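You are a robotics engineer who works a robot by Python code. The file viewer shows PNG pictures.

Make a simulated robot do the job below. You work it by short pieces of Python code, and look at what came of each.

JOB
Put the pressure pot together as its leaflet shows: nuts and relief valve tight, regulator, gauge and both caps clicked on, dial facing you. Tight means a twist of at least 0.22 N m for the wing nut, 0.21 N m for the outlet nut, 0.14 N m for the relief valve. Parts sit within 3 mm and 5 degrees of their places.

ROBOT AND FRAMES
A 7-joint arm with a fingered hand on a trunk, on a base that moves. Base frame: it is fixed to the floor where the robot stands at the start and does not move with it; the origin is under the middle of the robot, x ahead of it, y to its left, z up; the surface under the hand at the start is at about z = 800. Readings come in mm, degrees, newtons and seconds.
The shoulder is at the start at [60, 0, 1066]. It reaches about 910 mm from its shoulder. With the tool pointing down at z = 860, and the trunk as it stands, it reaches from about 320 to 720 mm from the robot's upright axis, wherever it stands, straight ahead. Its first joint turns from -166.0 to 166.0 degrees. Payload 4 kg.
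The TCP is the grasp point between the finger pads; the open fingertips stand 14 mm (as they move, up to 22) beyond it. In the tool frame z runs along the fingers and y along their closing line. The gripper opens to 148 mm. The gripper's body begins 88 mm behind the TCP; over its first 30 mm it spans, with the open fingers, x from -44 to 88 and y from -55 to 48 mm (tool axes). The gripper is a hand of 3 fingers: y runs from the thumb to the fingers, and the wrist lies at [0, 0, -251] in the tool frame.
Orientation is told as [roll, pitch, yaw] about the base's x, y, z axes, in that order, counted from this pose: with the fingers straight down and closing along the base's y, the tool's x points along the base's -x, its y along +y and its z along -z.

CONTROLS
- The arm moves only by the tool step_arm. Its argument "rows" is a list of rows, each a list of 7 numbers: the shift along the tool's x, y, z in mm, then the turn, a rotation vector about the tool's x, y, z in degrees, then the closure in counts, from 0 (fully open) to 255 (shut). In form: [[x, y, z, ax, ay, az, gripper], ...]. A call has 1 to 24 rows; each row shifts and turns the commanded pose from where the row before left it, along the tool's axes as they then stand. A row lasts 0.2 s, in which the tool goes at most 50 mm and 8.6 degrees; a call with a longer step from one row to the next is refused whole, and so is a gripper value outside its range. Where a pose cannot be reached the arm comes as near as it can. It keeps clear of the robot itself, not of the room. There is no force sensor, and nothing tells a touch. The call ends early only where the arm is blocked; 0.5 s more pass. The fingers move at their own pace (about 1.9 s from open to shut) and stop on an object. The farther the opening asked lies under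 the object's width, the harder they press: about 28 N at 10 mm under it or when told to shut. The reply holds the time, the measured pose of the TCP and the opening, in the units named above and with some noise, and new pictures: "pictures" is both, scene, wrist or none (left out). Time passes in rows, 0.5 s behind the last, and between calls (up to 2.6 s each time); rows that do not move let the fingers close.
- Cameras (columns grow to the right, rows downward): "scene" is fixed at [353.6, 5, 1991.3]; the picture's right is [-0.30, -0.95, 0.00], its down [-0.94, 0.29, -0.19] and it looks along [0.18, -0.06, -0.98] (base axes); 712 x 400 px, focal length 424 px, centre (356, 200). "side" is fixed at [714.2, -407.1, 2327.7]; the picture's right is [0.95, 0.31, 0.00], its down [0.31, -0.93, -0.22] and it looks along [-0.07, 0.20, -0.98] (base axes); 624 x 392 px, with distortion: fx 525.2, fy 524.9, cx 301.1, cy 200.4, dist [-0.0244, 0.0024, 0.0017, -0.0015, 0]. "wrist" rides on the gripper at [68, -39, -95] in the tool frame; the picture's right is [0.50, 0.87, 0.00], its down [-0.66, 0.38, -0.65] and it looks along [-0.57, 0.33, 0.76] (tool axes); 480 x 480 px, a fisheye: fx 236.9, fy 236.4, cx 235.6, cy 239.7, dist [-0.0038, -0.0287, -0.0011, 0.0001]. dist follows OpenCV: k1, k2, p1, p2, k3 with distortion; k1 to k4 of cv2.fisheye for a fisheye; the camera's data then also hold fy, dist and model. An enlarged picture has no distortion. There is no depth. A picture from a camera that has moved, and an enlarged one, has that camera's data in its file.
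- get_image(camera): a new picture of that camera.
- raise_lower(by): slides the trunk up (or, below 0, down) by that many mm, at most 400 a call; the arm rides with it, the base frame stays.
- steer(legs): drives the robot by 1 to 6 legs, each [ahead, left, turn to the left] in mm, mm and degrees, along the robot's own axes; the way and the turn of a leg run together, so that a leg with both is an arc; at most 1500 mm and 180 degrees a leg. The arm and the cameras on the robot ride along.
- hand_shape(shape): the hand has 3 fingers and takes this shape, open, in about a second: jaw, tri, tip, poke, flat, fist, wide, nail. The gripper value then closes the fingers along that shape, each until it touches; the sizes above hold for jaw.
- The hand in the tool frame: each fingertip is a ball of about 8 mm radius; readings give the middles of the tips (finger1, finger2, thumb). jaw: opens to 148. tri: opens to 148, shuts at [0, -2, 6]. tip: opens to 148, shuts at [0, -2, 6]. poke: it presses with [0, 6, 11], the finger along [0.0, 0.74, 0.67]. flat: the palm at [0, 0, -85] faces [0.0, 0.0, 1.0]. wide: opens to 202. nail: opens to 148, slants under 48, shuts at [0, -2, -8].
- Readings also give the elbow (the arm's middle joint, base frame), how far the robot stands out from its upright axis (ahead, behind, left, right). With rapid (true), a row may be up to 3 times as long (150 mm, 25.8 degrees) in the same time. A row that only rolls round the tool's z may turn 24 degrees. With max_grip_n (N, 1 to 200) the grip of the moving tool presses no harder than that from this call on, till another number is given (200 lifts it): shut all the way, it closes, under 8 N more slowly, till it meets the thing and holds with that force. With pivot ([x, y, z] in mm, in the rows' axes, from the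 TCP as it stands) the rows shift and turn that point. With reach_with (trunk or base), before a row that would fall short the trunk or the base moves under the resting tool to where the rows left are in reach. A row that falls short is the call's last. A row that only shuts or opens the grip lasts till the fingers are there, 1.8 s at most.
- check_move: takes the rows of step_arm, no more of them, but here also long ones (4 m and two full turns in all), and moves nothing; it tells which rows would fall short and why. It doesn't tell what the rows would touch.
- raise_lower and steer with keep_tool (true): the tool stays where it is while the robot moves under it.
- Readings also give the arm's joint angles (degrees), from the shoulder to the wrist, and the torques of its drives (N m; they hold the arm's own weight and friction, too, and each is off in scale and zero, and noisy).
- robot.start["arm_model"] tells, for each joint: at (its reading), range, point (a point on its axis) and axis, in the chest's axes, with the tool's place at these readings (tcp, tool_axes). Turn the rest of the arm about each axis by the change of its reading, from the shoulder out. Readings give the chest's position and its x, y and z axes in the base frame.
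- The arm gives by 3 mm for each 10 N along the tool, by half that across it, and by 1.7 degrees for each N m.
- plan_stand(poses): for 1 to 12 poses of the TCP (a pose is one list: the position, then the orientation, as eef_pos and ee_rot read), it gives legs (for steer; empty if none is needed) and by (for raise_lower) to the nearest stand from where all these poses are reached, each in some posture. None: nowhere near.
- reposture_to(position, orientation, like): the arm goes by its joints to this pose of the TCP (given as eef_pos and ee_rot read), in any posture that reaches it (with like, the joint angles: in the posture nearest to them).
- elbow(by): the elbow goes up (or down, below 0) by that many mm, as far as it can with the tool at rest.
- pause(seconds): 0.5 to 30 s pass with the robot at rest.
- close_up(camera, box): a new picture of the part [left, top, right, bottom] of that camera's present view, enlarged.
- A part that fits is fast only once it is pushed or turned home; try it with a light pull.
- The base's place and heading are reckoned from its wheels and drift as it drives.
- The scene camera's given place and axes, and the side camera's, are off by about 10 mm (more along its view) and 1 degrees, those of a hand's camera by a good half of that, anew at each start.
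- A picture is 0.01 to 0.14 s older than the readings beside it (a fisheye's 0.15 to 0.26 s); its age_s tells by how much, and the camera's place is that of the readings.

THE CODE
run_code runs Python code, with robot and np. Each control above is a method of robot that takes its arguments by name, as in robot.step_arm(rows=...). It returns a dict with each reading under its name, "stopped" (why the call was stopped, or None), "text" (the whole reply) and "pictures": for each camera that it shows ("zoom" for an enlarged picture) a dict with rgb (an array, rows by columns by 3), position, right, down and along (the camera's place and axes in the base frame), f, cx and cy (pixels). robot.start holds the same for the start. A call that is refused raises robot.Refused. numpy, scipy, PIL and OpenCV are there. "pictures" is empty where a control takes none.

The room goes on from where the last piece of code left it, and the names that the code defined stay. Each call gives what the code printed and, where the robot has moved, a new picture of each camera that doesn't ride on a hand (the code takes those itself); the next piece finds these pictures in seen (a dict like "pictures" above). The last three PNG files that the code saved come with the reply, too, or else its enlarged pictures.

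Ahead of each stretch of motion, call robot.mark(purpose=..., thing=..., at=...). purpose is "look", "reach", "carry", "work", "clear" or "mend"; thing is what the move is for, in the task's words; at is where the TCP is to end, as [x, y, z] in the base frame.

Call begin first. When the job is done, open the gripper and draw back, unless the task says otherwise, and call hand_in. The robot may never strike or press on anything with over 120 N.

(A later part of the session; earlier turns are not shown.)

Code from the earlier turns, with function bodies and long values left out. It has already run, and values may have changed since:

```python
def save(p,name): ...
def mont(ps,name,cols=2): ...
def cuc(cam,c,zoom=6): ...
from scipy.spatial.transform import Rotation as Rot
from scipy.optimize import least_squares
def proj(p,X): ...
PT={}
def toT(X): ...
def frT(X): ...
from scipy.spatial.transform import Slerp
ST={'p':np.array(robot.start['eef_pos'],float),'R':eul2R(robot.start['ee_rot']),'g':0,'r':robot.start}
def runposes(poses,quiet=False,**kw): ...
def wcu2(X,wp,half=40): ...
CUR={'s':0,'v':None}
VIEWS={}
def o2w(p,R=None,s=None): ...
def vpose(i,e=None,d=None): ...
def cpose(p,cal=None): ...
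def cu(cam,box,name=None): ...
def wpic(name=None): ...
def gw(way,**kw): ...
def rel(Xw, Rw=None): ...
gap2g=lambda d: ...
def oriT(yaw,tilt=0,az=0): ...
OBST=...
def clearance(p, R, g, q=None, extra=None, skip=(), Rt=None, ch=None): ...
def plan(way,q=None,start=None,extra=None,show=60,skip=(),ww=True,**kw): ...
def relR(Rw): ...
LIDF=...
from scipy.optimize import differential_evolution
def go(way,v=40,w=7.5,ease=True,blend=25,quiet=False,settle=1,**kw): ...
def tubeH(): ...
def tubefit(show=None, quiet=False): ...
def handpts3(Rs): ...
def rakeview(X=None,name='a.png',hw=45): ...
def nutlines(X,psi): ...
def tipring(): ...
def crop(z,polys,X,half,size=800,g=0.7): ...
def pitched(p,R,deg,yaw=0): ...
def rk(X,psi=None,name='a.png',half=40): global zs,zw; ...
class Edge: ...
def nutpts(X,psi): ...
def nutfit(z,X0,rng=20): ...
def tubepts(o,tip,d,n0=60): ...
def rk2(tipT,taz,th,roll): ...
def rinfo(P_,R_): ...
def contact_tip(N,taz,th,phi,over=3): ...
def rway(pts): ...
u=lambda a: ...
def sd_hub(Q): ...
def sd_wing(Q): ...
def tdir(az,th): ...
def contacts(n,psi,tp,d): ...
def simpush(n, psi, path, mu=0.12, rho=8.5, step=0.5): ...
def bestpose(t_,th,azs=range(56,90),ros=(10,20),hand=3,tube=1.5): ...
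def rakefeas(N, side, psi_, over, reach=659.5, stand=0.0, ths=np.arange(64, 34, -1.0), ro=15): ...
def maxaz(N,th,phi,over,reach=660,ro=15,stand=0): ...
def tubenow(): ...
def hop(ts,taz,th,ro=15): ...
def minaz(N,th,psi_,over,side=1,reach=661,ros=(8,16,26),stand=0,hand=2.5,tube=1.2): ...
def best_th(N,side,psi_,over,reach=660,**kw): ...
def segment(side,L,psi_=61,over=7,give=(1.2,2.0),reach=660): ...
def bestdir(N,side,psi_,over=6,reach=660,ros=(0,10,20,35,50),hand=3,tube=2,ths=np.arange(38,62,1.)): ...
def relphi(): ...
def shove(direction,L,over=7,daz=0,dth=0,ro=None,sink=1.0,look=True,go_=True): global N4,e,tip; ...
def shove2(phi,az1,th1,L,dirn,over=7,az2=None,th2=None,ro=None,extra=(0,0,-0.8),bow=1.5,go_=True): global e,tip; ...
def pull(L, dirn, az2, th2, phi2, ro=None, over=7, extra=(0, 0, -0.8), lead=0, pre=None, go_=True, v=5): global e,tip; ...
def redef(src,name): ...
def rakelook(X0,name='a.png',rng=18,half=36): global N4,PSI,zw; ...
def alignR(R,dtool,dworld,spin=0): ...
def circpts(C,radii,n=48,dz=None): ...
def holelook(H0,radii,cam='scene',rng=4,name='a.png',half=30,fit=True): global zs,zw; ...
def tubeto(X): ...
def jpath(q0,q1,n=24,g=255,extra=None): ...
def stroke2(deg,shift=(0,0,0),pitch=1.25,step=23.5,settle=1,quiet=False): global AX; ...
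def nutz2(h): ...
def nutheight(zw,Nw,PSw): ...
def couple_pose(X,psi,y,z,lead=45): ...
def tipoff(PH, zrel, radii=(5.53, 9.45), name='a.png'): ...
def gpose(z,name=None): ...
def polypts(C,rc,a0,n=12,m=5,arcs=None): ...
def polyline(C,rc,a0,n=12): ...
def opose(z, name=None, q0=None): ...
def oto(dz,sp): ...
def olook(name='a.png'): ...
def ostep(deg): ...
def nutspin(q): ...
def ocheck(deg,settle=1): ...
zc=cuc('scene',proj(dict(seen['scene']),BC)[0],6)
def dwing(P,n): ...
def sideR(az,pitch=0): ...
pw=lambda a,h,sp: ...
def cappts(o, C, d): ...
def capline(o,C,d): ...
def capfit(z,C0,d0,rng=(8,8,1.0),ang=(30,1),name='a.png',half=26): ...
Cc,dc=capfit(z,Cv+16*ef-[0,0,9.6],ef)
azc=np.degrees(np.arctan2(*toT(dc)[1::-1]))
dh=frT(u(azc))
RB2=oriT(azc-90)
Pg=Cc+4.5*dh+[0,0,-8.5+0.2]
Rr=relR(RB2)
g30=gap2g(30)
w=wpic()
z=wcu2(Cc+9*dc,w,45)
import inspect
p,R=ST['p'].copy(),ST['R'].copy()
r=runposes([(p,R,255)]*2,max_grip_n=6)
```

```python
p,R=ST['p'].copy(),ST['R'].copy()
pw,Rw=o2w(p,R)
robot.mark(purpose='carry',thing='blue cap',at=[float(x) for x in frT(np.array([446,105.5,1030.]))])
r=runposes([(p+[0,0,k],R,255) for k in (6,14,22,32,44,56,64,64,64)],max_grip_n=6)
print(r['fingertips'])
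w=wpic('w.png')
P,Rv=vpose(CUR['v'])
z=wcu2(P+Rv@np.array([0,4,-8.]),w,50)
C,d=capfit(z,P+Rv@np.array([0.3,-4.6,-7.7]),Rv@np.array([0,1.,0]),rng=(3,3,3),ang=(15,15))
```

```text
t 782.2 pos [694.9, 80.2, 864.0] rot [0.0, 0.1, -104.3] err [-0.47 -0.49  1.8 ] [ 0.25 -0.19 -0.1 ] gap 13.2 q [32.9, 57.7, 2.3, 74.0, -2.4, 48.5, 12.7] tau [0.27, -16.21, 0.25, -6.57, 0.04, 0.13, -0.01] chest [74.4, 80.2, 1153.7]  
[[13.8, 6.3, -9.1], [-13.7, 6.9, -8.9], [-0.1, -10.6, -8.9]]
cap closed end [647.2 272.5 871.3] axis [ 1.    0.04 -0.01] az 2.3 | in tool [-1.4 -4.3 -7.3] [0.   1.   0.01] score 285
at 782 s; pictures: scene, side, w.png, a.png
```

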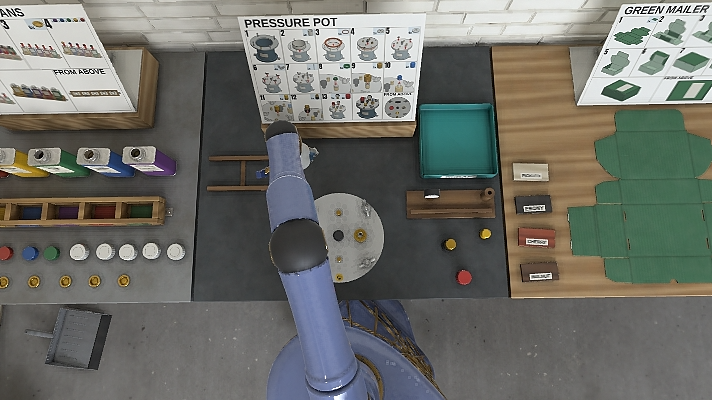

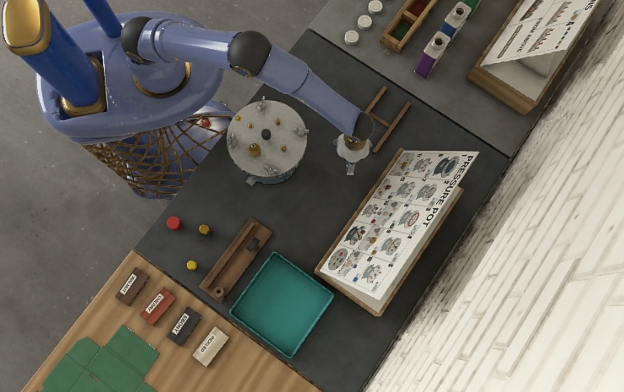

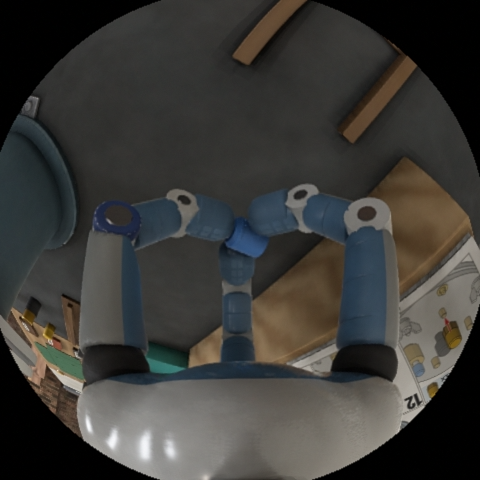

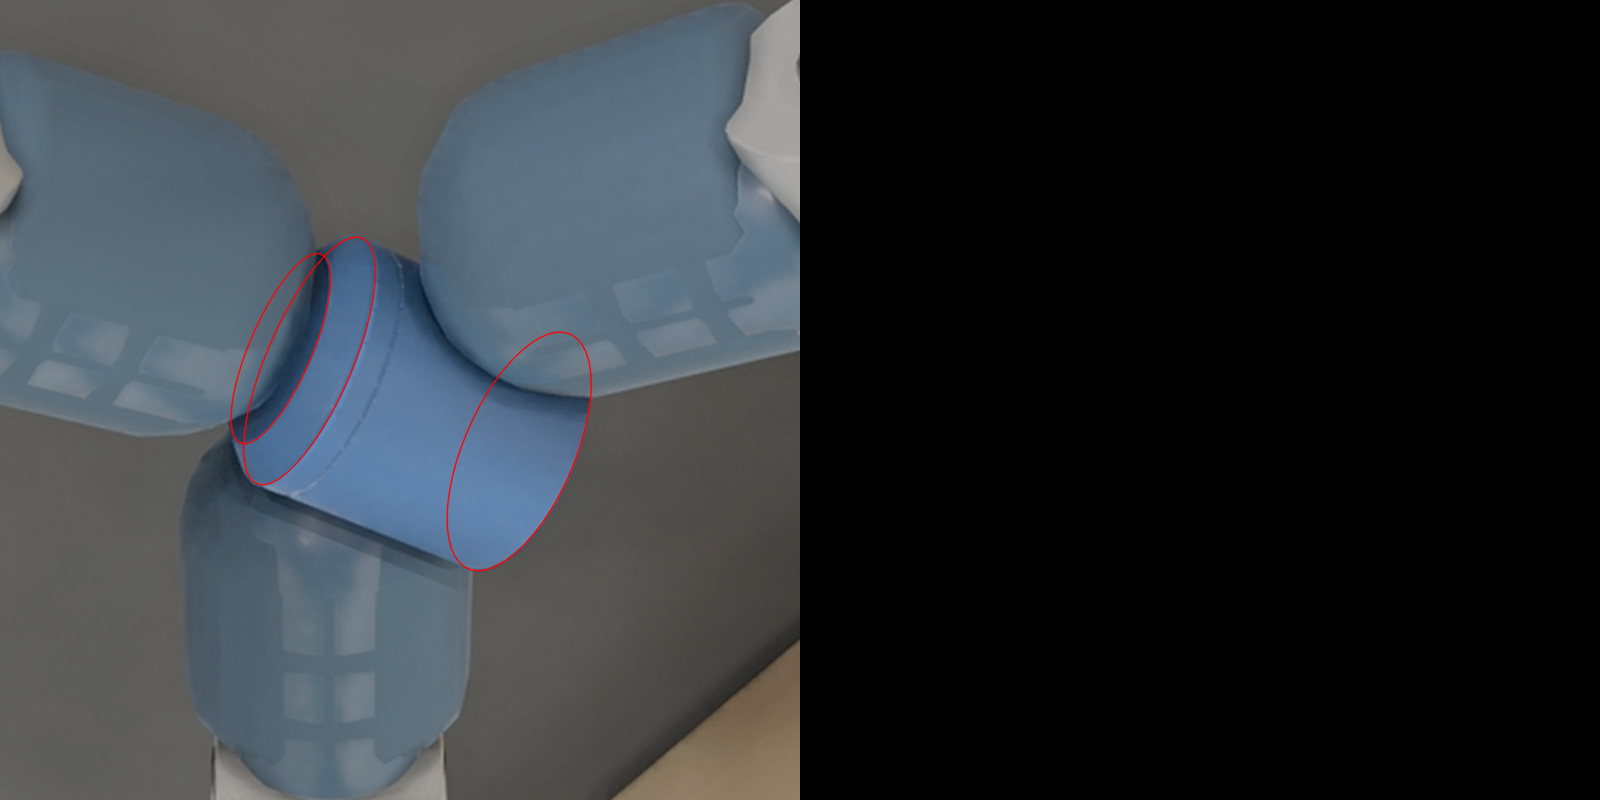

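```python
TTp=PT['tubetop']
CO=np.array([-0.5,13.7,-8.2])
for az in (70,80,90,95,100,110,120):
    for pitch in (0,5,10):
        Rw=sideR(az,pitch); Pw=TTp+[0,0,-5.]-Rw@CO
        cl=clearance(Pw,Rw,gap2g(13),None,None,skip=('tube',))
        print(az,pitch,{k:v for k,v in cl.items() if v[0]<30})
```

```text
70 0 {'pot': (26.9, 'palm'), 'studs': (6.0, 'f2link'), 'wings': (4.5, 'f2link'), 'on': (12.1, 'f2link')}
70 5 {'pot': (28.9, 'f1link'), 'studs': (9.2, 'f2link'), 'wings': (7.6, 'f2link'), 'on': (12.4, 'f2link')}
70 10 {'pot': (29.3, 'f1link'), 'studs': (12.5, 'f2link'), 'wings': (10.9, 'f2link'), 'on': (12.8, 'f2link')}
80 0 {'pot': (27.7, 'palm'), 'studs': (10.9, 'f2link'), 'wings': (4.3, 'f2link'), 'on': (12.0, 'f2link')}
80 5 {'pot': (29.0, 'f1link'), 'studs': (13.8, 'f2link'), 'wings': (7.5, 'f2link'), 'on': (12.4, 'f2link')}
80 10 {'pot': (29.4, 'f1link'), 'studs': (16.8, 'f2link'), 'wings': (10.9, 'f2link'), 'on': (12.8, 'f2link')}
90 0 {'pot': (27.9, 'palm'), 'studs': (18.9, 'f2link'), 'wings': (5.6, 'f2link'), 'on': (12.0, 'f2link')}
90 5 {'pot': (29.0, 'f1link'), 'studs': (21.0, 'f2link'), 'wings': (8.8, 'f2link'), 'on': (12.4, 'f2link')}
90 10 {'pot': (29.4, 'f1link'), 'studs': (23.0, 'f2link'), 'wings': (12.2, 'f2link'), 'on': (12.8, 'f2link')}
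95 0 {'pot': (27.8, 'palm'), 'studs': (15.3, 'f1link'), 'wings': (8.4, 'f2link'), 'on': (12.0, 'f2link')}
95 5 {'pot': (29.1, 'f1link'), 'studs': (17.9, 'f1link'), 'wings': (11.3, 'f1link'), 'on': (12.4, 'f2link')}
95 10 {'pot': (29.4, 'f1link'), 'studs': (20.6, 'f1link'), 'wings': (13.3, 'f1link'), 'on': (12.8, 'f2link')}
100 0 {'pot': (27.5, 'palm'), 'studs': (11.3, 'f1link'), 'wings': (7.1, 'f1link'), 'on': (12.0, 'f2link')}
100 5 {'pot': (29.1, 'f1link'), 'studs': (14.1, 'f1link'), 'wings': (9.8, 'f1link'), 'on': (12.4, 'f2link')}
100 10 {'pot': (29.5, 'f1link'), 'studs': (17.1, 'f1link'), 'wings': (12.6, 'f1link'), 'on': (12.8, 'f2link')}
110 0 {'pot': (26.5, 'palm'), 'studs': (6.3, 'f1link'), 'wings': (4.2, 'f1link'), 'on': (12.0, 'f2link')}
110 5 {'pot': (29.2, 'f1link'), 'studs': (9.4, 'f1link'), 'wings': (7.6, 'f1link'), 'on': (12.4, 'f2link')}
110 10 {'pot': (29.6, 'f1link'), 'studs': (12.7, 'f1link'), 'wings': (11.0, 'f1link'), 'on': (12.8, 'f2link')}
120 0 {'pot': (25.0, 'palm'), 'studs': (5.9, 'f1link'), 'wings': (4.8, 'f1link'), 'on': (12.0, 'f2link')}
120 5 {'pot': (29.2, 'f2link'), 'studs': (9.2, 'f1link'), 'wings': (8.0, 'f1link'), 'on': (12.4, 'f2link')}
120 10 {'pot': (29.6, 'f2link'), 'studs': (12.4, 'f1link'), 'wings': (11.2, 'f1link'), 'on': (12.7, 'f2link')}
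at 782 s; pictures: none, as the robot has not moved
```

```python
RS=sideR(95,5)
Pc,Rc_=o2w(ST['p'],ST['R'])
Ppre=TTp+[0,0,16.]-RS@CO
sl=Slerp([0,1],Rot.from_matrix([Rc_,RS]))
print(np.degrees(np.linalg.norm(Rot.from_matrix(Rc_.T@RS).as_rotvec())), toT(Ppre))
way=[(frT(np.array([625,255,1000.])),sl([0.08]).as_matrix()[0],255,40),(frT(np.array([560,170,1085.])),sl([0.5]).as_matrix()[0],255,40),(Ppre+[0,0,25],RS,255,35),(Ppre,RS,255,15)]
ex=np.array([[0,4,-8,10.]])
ps,Q=plan([(a,b,gap2g(13),c) for a,b,_,c in way],extra=ex,show=70)
print(Q[::2].round())
print(gw(way,check=True))
```

```text
115.55939764002265 [ 445.7   114.83 1047.73]
rows 21 q end [ 72.  51. -13. 103.  54. 109.  15.] qmin [ 33.  43. -13.  72.  -1.  50.  10.] qmax [ 72.  56.   2. 104.  54. 110.  18.] {'pot': (47.9, 'f1link', 20), 'studs': (34.6, 'f1link', 20), 'tube': (14.4, 'f2link', 20), 'wings': (30.4, 'f2link', 20), 'on': (31.1, 'f2link', 20)}
[[ 33.  56.   2.  75.  -1.  50.  12.]
 [ 35.  47.   2.  76.   3.  59.  11.]
 [ 39.  43.   1.  75.   9.  70.  10.]
 [ 45.  43.   1.  73.  18.  80.  11.]
 [ 51.  43.  -1.  72.  26.  90.  13.]
 [ 57.  44.  -2.  73.  33.  98.  15.]
 [ 61.  44.  -4.  81.  40. 101.  16.]
 [ 65.  44.  -6.  89.  46. 104.  17.]
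 [ 69.  46.  -9.  97.  51. 107.  18.]
 [ 72.  48. -12. 104.  54. 110.  17.]
 [ 72.  51. -13. 103.  54. 109.  15.]]
every row is in reach
fingertips at the last pose, as now bent (base frame): [[465.0, -26.0, 1042.0], [438.0, -21.0, 1042.0], [451.0, -22.0, 1060.0]]
at 782 s; pictures: scene, side
```

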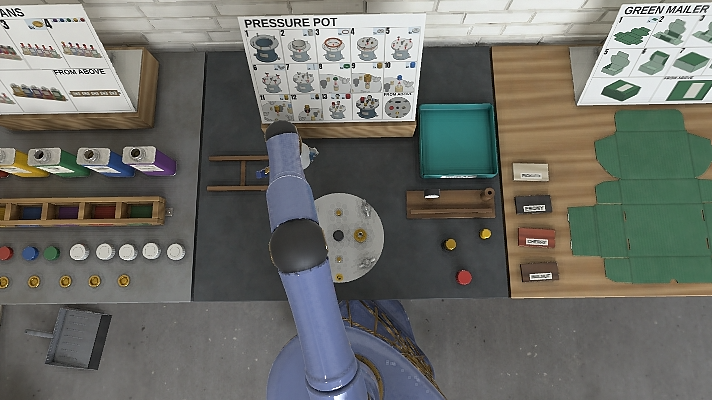

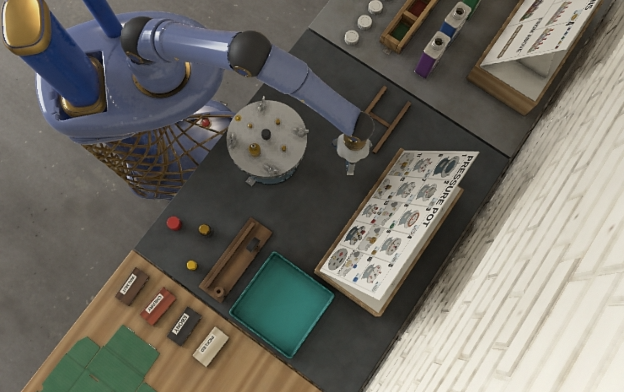

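```python
robot.mark(purpose='carry',thing='blue cap',at=[float(x) for x in TTp+[0,0,-5.]-RS@CO])
r=gw(way,settle=3,max_grip_n=6)
print(r['fingertips'])
w=wpic('w.png')
P,Rv=vpose(CUR['v'])
z=wcu2(P+Rv@np.array([0,18,-8.]),w,70); zc1=z
save(z,'z.png')
C,d=capfit(z,P+Rv@np.array([-0.5,-4.3,-8.2]),Rv@np.array([0,1.,0]),rng=(3,3,3),ang=(15,15))
```

```text
t 787.1 pos [452.5, -14.5, 1049.5] rot [-85.0, -0.1, 168.6] err [ 0.09 -0.53  1.77] [0.02 0.1  0.12] gap 12.6 q [83.8, 49.7, 2.8, 103.0, 48.6, 101.7, 21.8] tau [0.35, -13.93, 0.81, -3.5, 0.59, 1.13, -0.04] chest [73.7, 81.2, 1152.8]  
[[13.8, 6.3, -9.1], [-13.7, 6.9, -8.9], [-0.1, -10.6, -8.9]]
cap closed end [ 444.5  108.3 1053.4] axis [ 0.03 -0.13 -0.99] az -76.8 | in tool [-2.  -3.3 -6.3] [ 0.02  1.   -0.05] score 312
at 787 s; pictures: scene, side, w.png, z.png, a.png
```

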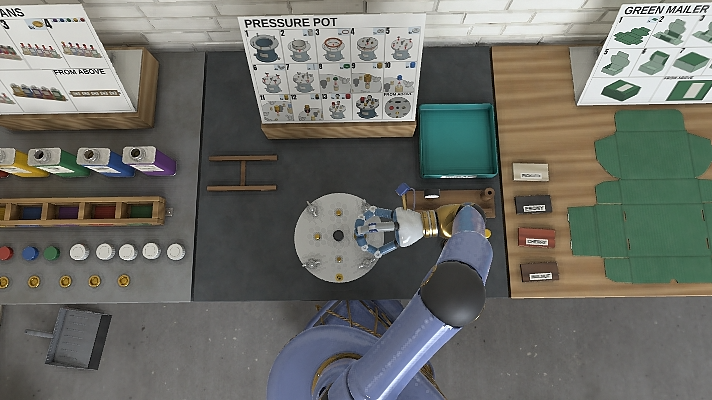

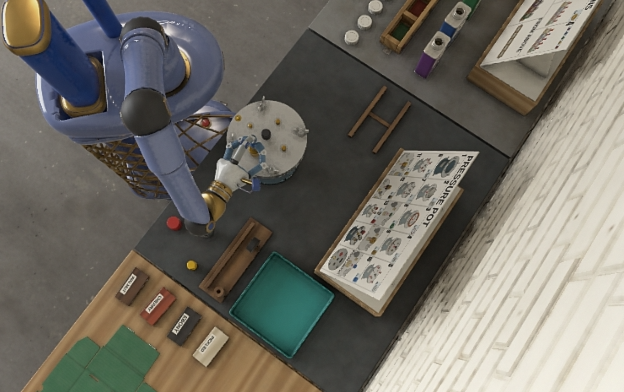

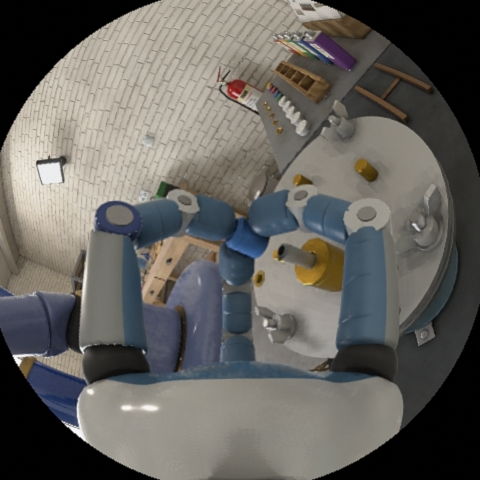

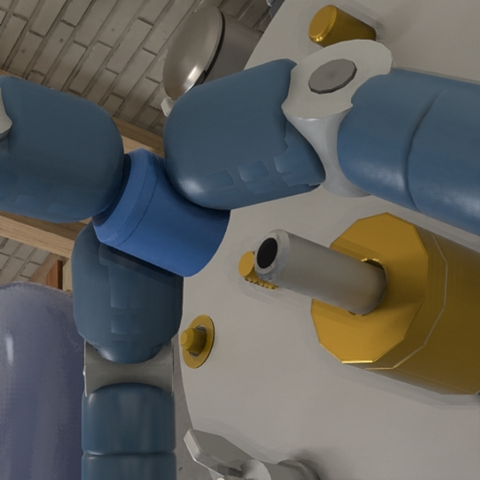

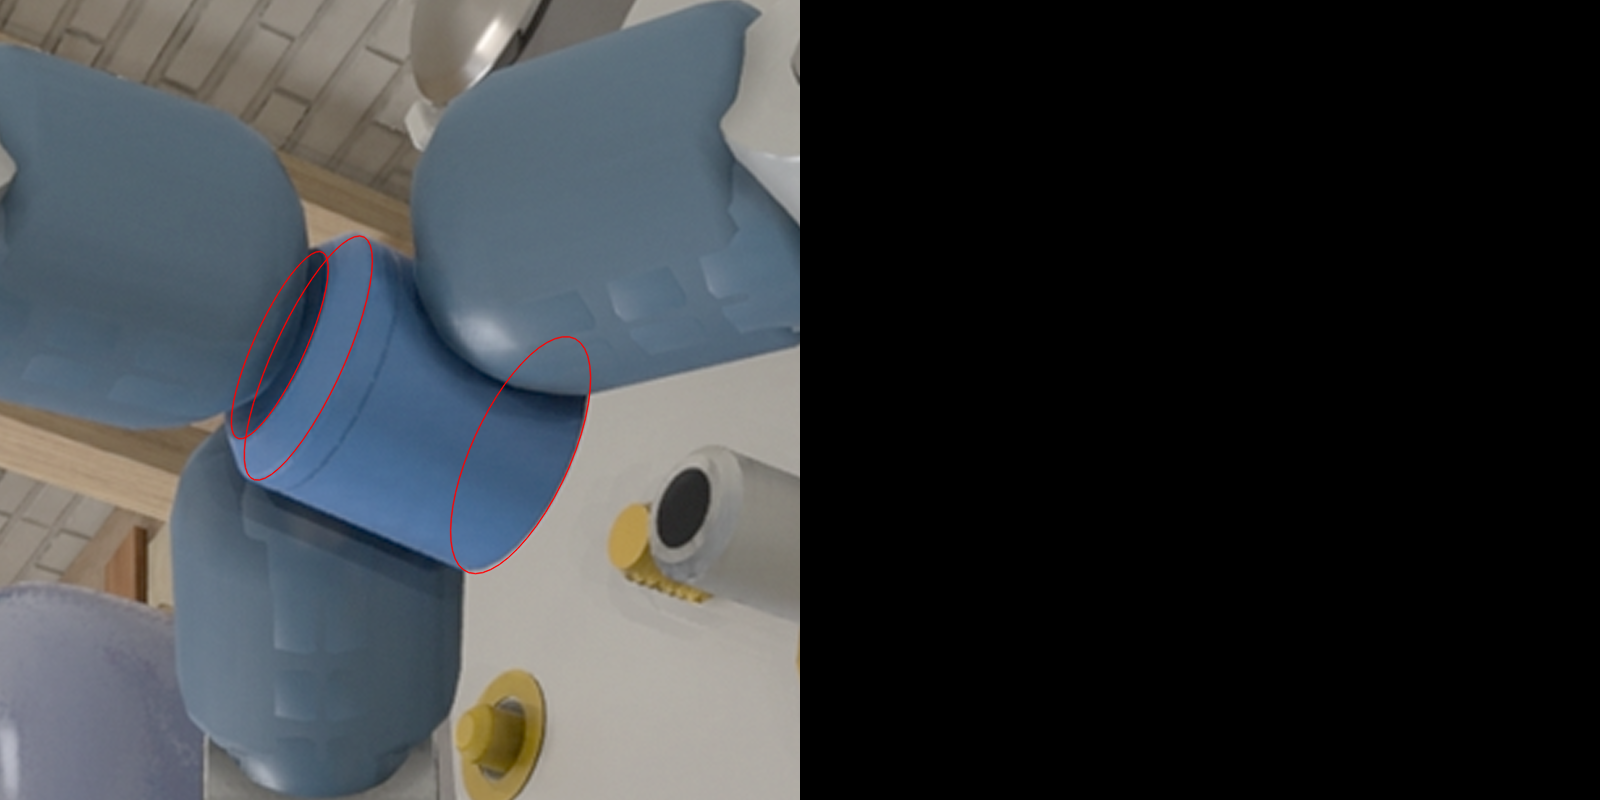

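```python
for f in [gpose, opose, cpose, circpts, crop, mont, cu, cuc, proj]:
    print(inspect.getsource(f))
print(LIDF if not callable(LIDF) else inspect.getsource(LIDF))
print(toT(TTp))
```

```text
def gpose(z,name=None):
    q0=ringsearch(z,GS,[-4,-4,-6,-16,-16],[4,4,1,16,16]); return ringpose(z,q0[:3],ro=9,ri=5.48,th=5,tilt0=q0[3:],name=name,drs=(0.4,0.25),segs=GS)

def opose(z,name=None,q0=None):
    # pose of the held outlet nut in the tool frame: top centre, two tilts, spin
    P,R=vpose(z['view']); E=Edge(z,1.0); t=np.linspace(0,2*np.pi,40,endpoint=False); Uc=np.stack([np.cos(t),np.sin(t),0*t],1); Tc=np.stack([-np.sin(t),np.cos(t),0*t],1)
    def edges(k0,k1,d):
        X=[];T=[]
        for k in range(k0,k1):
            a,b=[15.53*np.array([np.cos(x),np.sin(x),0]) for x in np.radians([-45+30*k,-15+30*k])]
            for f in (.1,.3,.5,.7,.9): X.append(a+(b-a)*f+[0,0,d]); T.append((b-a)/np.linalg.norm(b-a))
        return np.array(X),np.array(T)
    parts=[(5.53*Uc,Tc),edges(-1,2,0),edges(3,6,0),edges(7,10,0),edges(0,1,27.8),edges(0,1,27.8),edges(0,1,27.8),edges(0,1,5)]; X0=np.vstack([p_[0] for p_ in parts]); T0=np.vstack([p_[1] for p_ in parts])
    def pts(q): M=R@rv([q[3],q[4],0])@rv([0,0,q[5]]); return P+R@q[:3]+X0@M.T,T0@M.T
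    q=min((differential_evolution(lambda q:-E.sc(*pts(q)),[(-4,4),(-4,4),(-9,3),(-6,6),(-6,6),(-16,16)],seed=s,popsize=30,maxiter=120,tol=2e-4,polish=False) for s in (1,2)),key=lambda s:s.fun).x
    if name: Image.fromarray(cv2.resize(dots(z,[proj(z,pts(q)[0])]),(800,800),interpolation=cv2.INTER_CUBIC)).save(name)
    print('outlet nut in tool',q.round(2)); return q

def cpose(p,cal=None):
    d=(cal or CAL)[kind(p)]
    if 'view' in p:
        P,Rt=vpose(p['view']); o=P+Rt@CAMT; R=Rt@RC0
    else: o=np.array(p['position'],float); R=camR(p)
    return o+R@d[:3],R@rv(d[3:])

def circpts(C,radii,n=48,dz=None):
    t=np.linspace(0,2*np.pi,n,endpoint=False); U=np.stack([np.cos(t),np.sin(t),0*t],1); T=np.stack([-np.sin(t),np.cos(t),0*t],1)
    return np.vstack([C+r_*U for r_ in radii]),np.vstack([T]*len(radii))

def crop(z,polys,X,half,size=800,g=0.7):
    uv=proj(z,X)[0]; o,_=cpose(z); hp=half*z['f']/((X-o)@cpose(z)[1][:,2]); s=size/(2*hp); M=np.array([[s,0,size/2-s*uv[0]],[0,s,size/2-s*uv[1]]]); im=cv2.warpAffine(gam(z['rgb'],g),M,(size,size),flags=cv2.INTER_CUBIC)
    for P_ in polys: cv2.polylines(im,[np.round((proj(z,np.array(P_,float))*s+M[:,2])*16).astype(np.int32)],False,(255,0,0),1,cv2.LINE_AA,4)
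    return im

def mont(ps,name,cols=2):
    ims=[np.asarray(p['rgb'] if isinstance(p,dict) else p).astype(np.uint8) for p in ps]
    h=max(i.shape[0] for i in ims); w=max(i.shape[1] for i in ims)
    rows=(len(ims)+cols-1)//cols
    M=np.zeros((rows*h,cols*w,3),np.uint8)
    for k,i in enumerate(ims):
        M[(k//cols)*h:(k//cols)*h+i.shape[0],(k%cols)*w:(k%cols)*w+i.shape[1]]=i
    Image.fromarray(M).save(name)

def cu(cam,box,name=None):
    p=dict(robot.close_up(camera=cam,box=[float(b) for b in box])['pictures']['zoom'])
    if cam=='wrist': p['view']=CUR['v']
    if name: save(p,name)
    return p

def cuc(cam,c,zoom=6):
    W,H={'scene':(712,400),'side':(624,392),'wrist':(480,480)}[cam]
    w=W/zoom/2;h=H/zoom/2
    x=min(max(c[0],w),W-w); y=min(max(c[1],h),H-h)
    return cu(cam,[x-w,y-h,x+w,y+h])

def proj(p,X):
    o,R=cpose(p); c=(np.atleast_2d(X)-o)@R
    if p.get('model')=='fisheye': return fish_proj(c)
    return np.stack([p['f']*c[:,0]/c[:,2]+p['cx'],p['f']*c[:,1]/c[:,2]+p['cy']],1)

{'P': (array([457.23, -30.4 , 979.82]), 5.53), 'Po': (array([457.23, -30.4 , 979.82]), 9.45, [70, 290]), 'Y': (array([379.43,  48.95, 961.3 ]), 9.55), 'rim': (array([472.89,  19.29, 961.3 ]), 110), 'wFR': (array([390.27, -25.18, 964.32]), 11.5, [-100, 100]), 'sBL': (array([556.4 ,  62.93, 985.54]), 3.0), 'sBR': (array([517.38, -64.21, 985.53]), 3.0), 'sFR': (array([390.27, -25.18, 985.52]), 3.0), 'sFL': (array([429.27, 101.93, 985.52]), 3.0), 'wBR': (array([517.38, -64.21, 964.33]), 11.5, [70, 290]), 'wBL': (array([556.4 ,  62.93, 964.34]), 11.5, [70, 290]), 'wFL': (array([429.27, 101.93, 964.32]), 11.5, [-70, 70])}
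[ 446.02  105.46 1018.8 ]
at 787 s; pictures: none, as the robot has not moved
```

```python
def fitcirc(z,C,r,ang=(0,360),rng=4,fitr=0.,n=48):
    E=Edge(z,1.2); t=np.radians(np.linspace(ang[0],ang[1],n,endpoint=False))+np.arctan2(*(E.o-C)[1::-1]); U=np.stack([np.cos(t),np.sin(t),0*t],1); T=np.stack([-np.sin(t),np.cos(t),0*t],1)
    s=min((differential_evolution(lambda q:-E.sc(C+[q[0],q[1],0]+(r+q[2])*U,T),[(-rng,rng)]*2+[(-fitr-1e-6,fitr+1e-6)],seed=k,popsize=25,maxiter=60,tol=1e-3,polish=False) for k in (1,2)),key=lambda s:s.fun)
    return C+[s.x[0],s.x[1],0],r+s.x[2],-s.fun
def cl(C,r,n=60,d=None):
    t=np.linspace(0,2*np.pi,n); return C+r*np.stack([np.cos(t),np.sin(t),0*t],1)
ims=[];F={}
for k,C,r_,fr in (('tt',TTp,3.0,0.6),('Y',PT['Y'],9.55,0.4),('G',PT['G'],5.0,1.2),('sBR',PT['sBR'],3.0,0.6),('sBL',PT['sBL'],3.0,0.6),('sFR',PT['sFR'],3.0,0.6)):
    zz=wcu2(C,w,40); c,rr,s=fitcirc(zz,C,r_,fitr=fr); F[k]=(zz,c,rr); print(k,(toT(c)-toT(C)).round(2),round(rr,2),round(s))
    ims.append(crop(zz,[cl(c,rr)],C,14,500))
mont(ims,'a.png',3)
```

```text
tt [-3.37  3.15  0.  ] 3.51 151
Y [-2.92  3.29  0.  ] 9.45 170
G [-1.47  2.98  0.  ] 5.93 186
sBR [-0.28 -3.26  0.  ] 3.42 177
sBL [-0.25 -0.3   0.  ] 2.61 165
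sFR [-3.05  3.01  0.  ] 2.96 240
at 787 s; pictures: a.png
```

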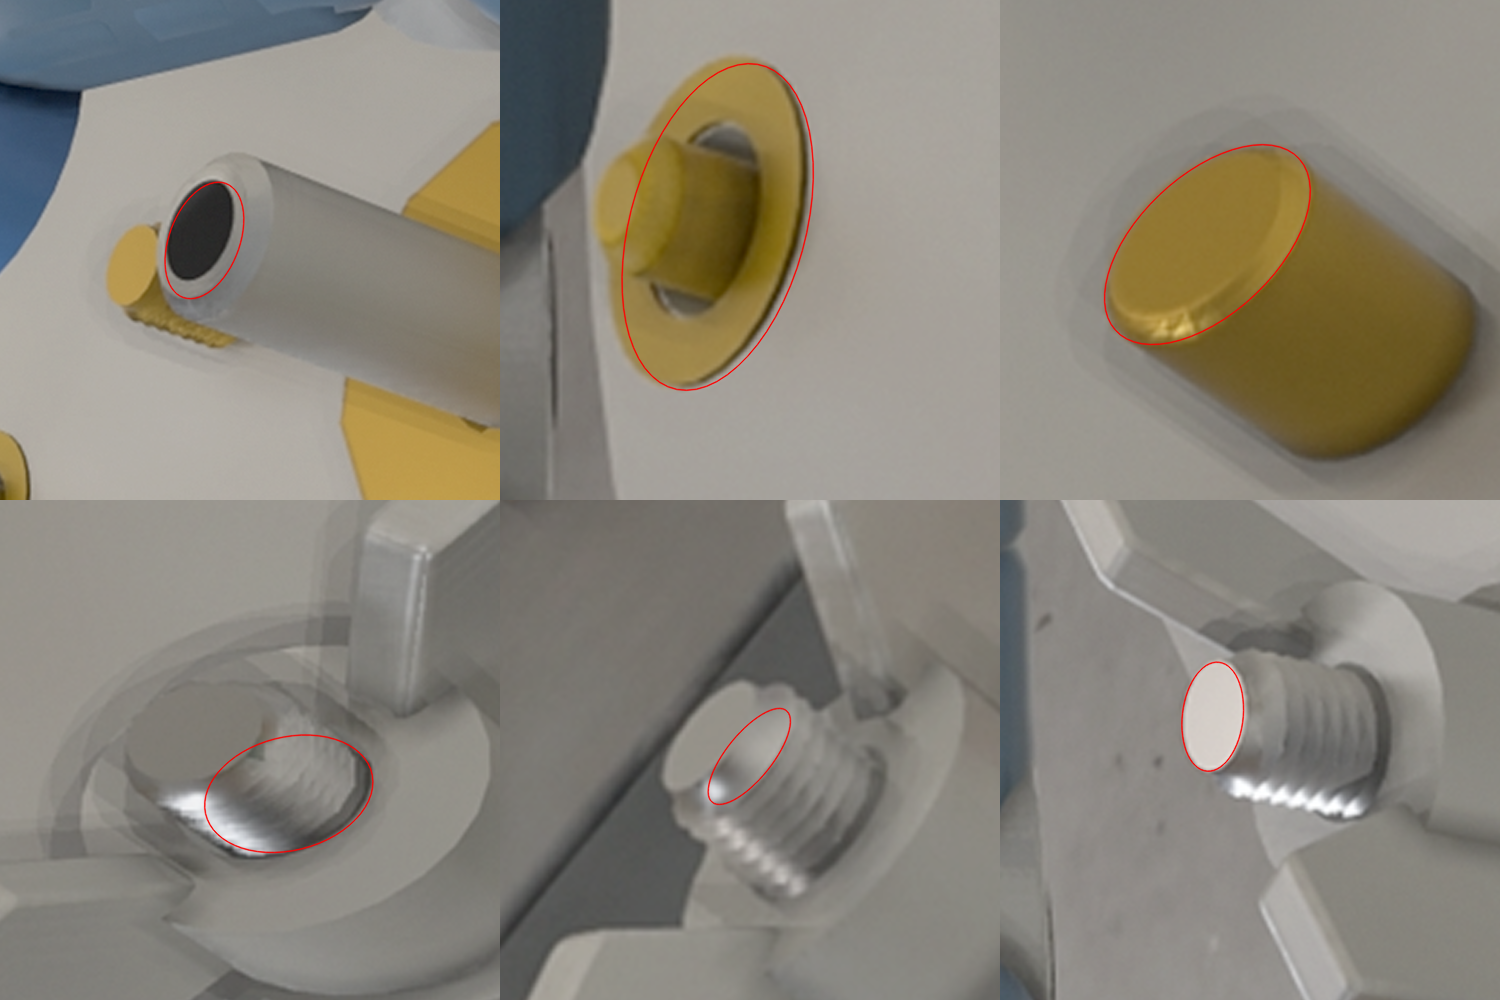

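```python
def uncrop(z,X,half,size,px):
    uv=proj(z,X)[0]; o,Rc=cpose(z); hp=half*z['f']/((X-o)@Rc[:,2]); s=size/(2*hp); return uv+(np.array(px,float)-size/2)/s
def rayof(z,uv):
    o,Rc=cpose(z); d=Rc@np.array([(uv[0]-z['cx'])/z['f'],(uv[1]-z['cy'])/z['f'],1.]); return o,d/np.linalg.norm(d)
C3={'tt':TTp,'Y':PT['Y'],'G':PT['G'],'sBR':PT['sBR'],'sBL':PT['sBL'],'sFR':PT['sFR']}
px={'tt':(200.5,230),'Y':(208,222),'G':(196,235),'sBR':(194,231),'sBL':(209,236),'sFR':(213,216)}
UV={k:uncrop(F[k][0],C3[k],14,500,px[k]) for k in px}
iv=CUR['v']
def res(e,keys):
    VIEWS[iv]['e']=e; out=[]
    for k in keys:
        o,d=rayof(F[k][0],UV[k]); x=C3[k]-o; out+=list((x-d*(x@d))/ (0.2 if k[0]=='s' else 0.5))
    return np.array(out+list(e[:3]/4)+list(e[3:]/0.3))
s=least_squares(res,np.zeros(6),args=(['Y','G','sBR','sBL','sFR'],)); e=s.x; print(e.round(2)); print(res(e,list(px))[:-6].reshape(-1,3).round(1))
VIEWS[iv]['e']=e
o,d=rayof(F['tt'][0],UV['tt']); X=o+d*(1018.8-o[2])/d[2]; print('tube top on z=1018.8',toT(X).round(2),'ray',toT(d).round(3),'closest',toT(o+d*((TTp-o)@d)).round(2))
P,Rv=vpose(iv); print('TCP',toT(P).round(2),'tube top in tool',(Rv.T@(X-P)).round(2))
```

```text
[ 0.38 -2.05 -1.59 -0.04 -0.01  0.09]
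[[ 1.1 -0.1 -0.8]
 [ 0.5  0.1 -0.4]
 [ 0.4 -0.4 -0.4]
 [ 0.2 -0.1 -0. ]
 [-0.4  0.2  0.1]
 [-0.2  0.   0.2]]
tube top on z=1018.8 [ 445.12  105.77 1018.8 ] ray [-0.55  0.61 -0.56] closest [ 445.5   105.35 1019.18]
TCP [ 446.89  112.49 1047.91] tube top in tool [-2.32 29.58 -3.95]
at 787 s; pictures: none, as the robot has not moved
```

```python
z=wcu2(P+Rv@np.array([0,6,-8.]),w,40); zc2=z
o,Rc=cpose(z)
def sph(C,r):
    v=C-o; D=np.linalg.norm(v); v/=D; e1=np.cross(v,[0.3,.5,.8]); e1/=np.linalg.norm(e1); e2=np.cross(v,e1); t=np.linspace(0,2*np.pi,80); rr=r*np.sqrt(1-(r/D)**2)
    return C-v*r*r/D+rr*(np.outer(np.cos(t),e1)+np.outer(np.sin(t),e2))
rr_=robot.pause(seconds=0.5) if False else ST['r']
ft=np.array(ST['r']['fingertips']); print(ft)
Cc=P+Rv@np.array([-0.2,-4.5,-8.7]); dc=Rv@np.array([0.02,1,-0.03]); dc/=np.linalg.norm(dc)
mont([crop(z,[sph(P+Rv@f,8) for f in ft]+capline(o,Cc,dc),P+Rv@np.array([0,4,-8.]),22,950),crop(z,[],P+Rv@np.array([0,4,-8.]),22,950)],'a.png')
```

```text
[[ 13.8   6.3  -9.1]
 [-13.7   6.9  -8.9]
 [ -0.1 -10.6  -8.9]]
at 787 s; pictures: a.png
```

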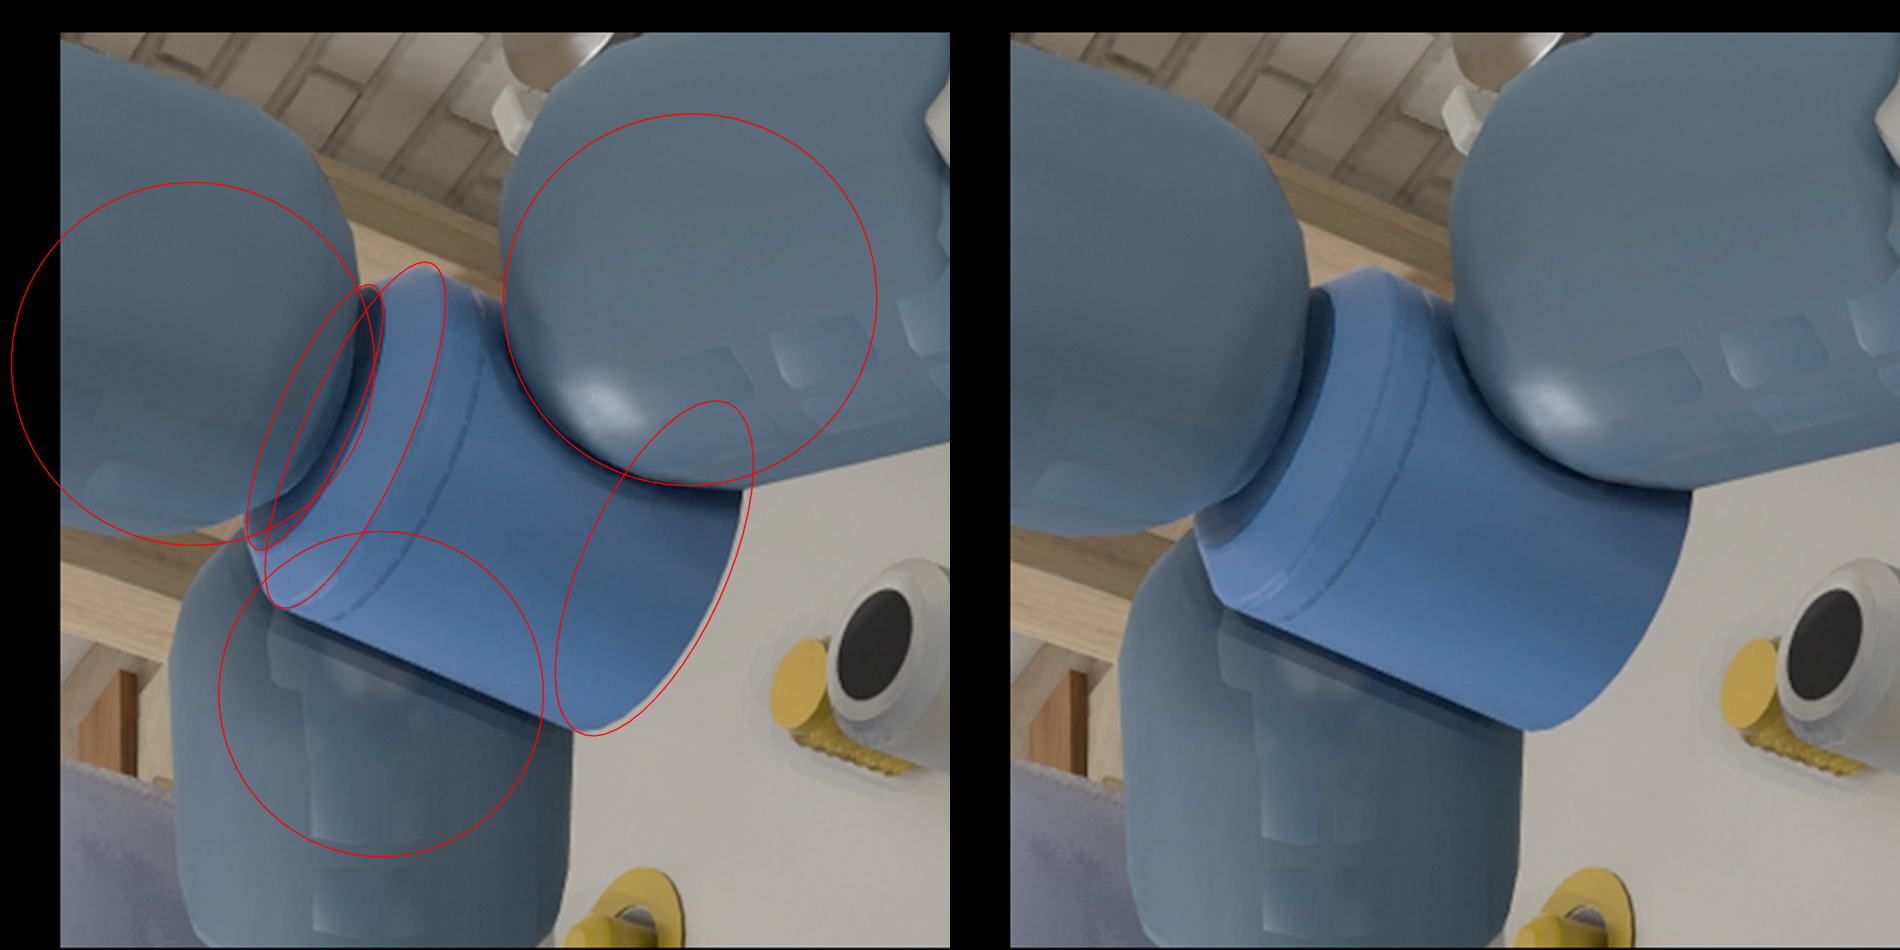

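```python
Cc=P+Rv@np.array([-0.7,-4.2,-8.1])
ims=[];ZS={}
for cam in ('scene','side'):
    s0=seen[cam]; uv=proj(s0,TTp)[0]; zs=[cuc(cam,uv) for i in range(4)]; zz=dict(zs[0]); zz['rgb']=np.mean([np.asarray(a['rgb'],float) for a in zs],0).astype(np.uint8); ZS[cam]=zz
    on=np.array([PT['P'][0],PT['P'][1],994.7])
    ims.append(crop(zz,[cl(Cc+2*dc,8.5),cl(on,15.3),cl(PT['G'],6),cl(PT['R'],6),cl(PT['V'],5)],TTp,45,900))
mont(ims,'a.png')
```

```text
at 787 s; pictures: a.png
```

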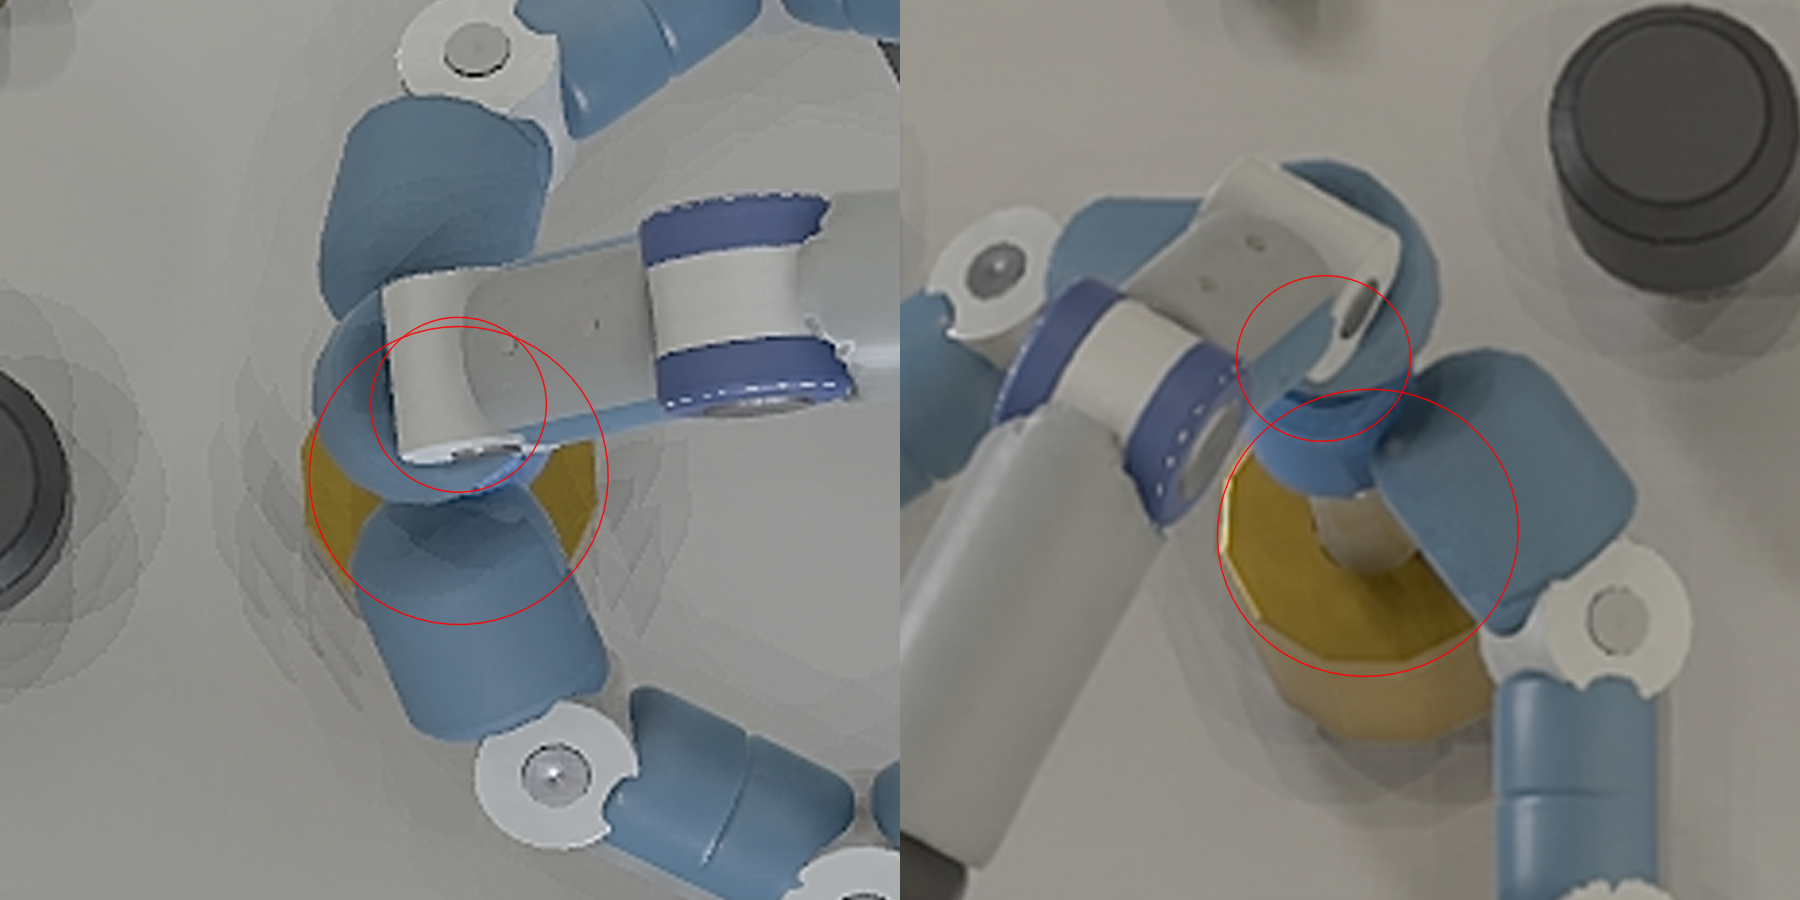

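```python
zz=ZS['side']
Oe=P+Rv@np.array([-0.3,13.9,-8.6])
print('open end',toT(Oe).round(2))
on=np.array([TTp[0],TTp[1],994.7])
c1,r1,s1=fitcirc(zz,Oe,8.5,ang=(-70,25),rng=3); print('rim',(toT(c1)-toT(Oe)).round(2),s1)
c2,r2,s2=fitcirc(zz,on,5.0,ang=(-80,70),rng=3); print('tube foot',(toT(c2)-toT(on)).round(2),s2)
mont([crop(zz,[cl(Oe,8.5),cl(on,5.0),cl(TTp,5.0)],TTp,22,900),crop(zz,[cl(c1,8.5),cl(c2,5.0)],TTp,22,900)],'a.png')
```

```text
open end [ 447.46  102.71 1034.82]
rim [-0.99  0.95  0.  ] 196.14435467934936
tube foot [ 0.02 -0.07  0.  ] 118.3581819113476
at 787 s; pictures: a.png
```

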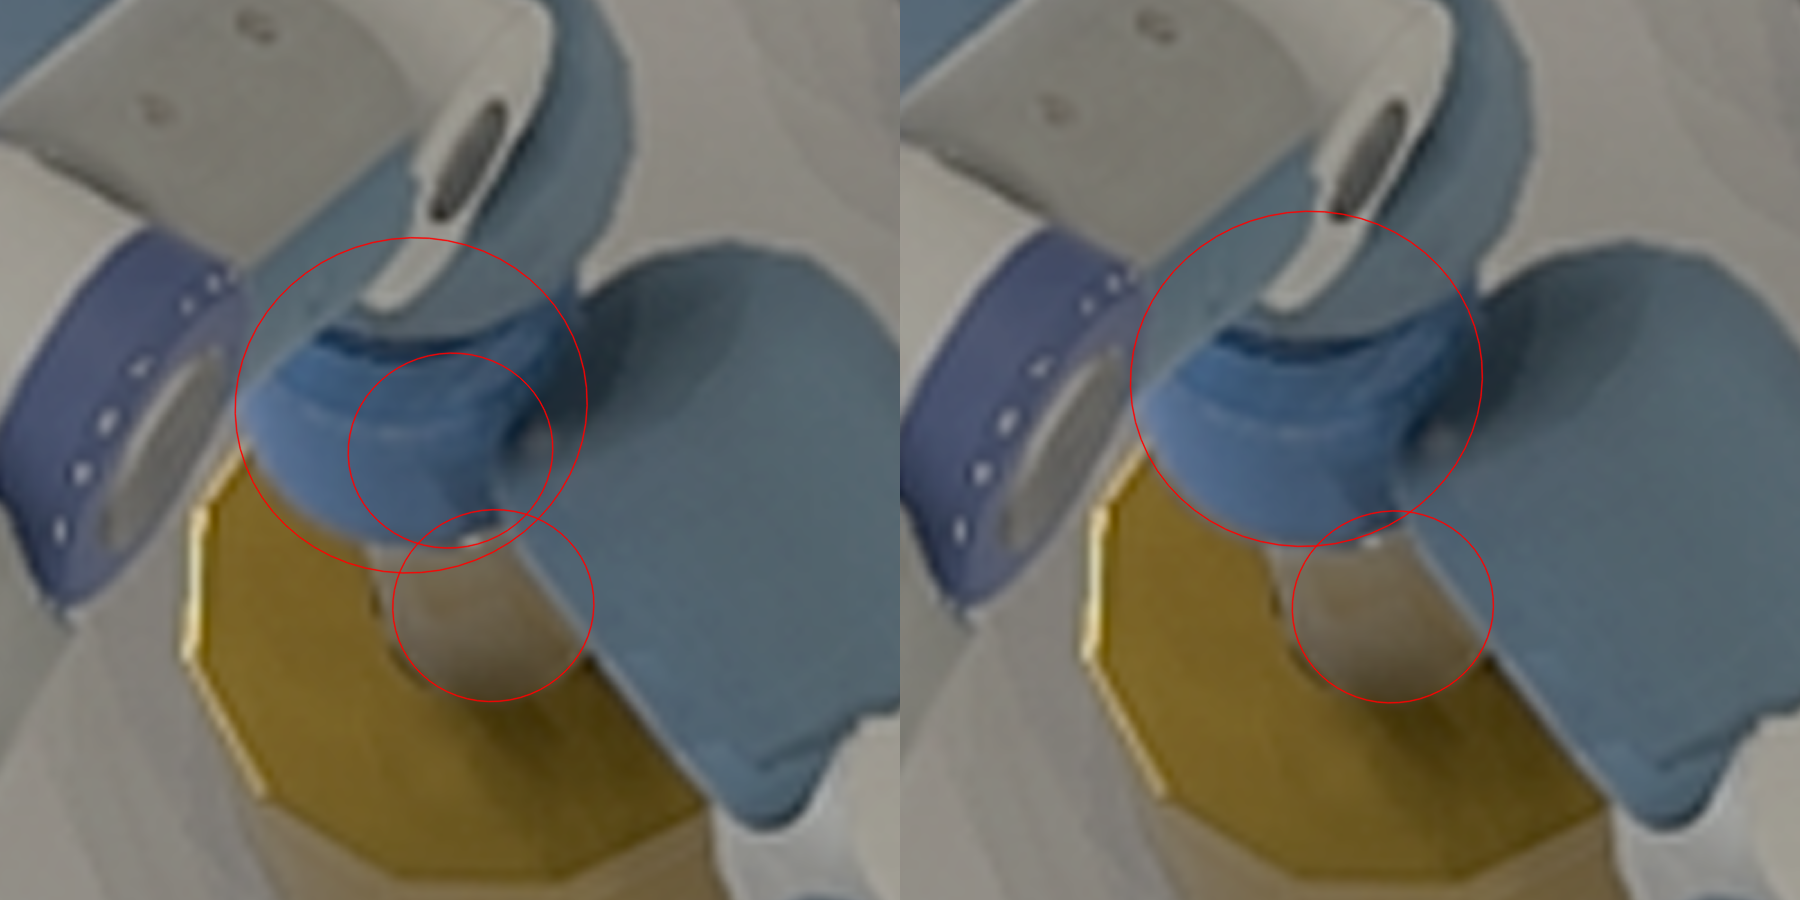

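```python
CO=np.array([-1.5,14.6,-7.3]); TT2=frT(np.array([445.6,105.4,1019.0]))
RS2=sideR(95,2)
r=go([(rel(TT2+[0,0,4.]-RS2@CO),relR(RS2),255,6)],settle=3,max_grip_n=6)
def capcheck():
    global w,zc,P,Rv
    w=wpic(); iv=CUR['v']; VIEWS[iv]['e']=e.copy(); P,Rv=vpose(iv)
    zc=wcu2(P+Rv@np.array([0,14,-8.]),w,50)
    C,d=capfit(zc,P+Rv@np.array([-2,-3.3,-6.3]),Rv@np.array([0,1.,-0.04]),rng=(2,2,2),ang=(10,10),name=None)
    Oe=C+18*d; print('open end',toT(Oe).round(2),'in tool',(Rv.T@(Oe-P)).round(2))
    zs=[cuc('side',proj(seen['side'],TTp)[0]) for i in range(4)]; zz=dict(zs[0]); zz['rgb']=np.mean([np.asarray(a['rgb'],float) for a in zs],0).astype(np.uint8); ZS['side']=zz
    c1,r1,s1=fitcirc(zz,Oe,8.5,ang=(-70,25),rng=3); print('rim from side',toT(c1).round(2),s1)
    mont([crop(zc,capline(cpose(zc)[0],C,d)+[cl(TT2,3),cl(TT2-[0,0,1],5),cl(on,5.5)],P+Rv@np.array([0,14,-8.]),22,900),crop(zz,[cl(c1,8.5),cl(on,5.0)],TTp,22,900)],'a.png')
    return C,d
C,d=capcheck()
```

```text
t 788.4 pos [453.0, -13.5, 1039.3] rot [-88.1, 0.2, 168.1] err [ 0.81 -0.45  2.14] [ 0.04 -0.13 -0.18] gap 12.6 q [84.5, 53.2, 3.4, 102.1, 49.2, 102.6, 20.2] tau [0.18, -14.18, 0.98, -3.15, 0.52, 1.16, -0.02] chest [73.8, 81.2, 1152.8]  
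cap closed end [ 445.9  106.9 1041.3] axis [ 0.03 -0.07 -1.  ] az -63.1 | in tool [-1.8 -3.3 -6.6] [ 0.03  1.   -0.04] score 284
open end [ 446.46  105.72 1023.31] in tool [-1.32 14.65 -7.3 ]
rim from side [ 446.27  105.07 1023.31] 184.27046307827314
at 788 s; pictures: scene, side, a.png
```

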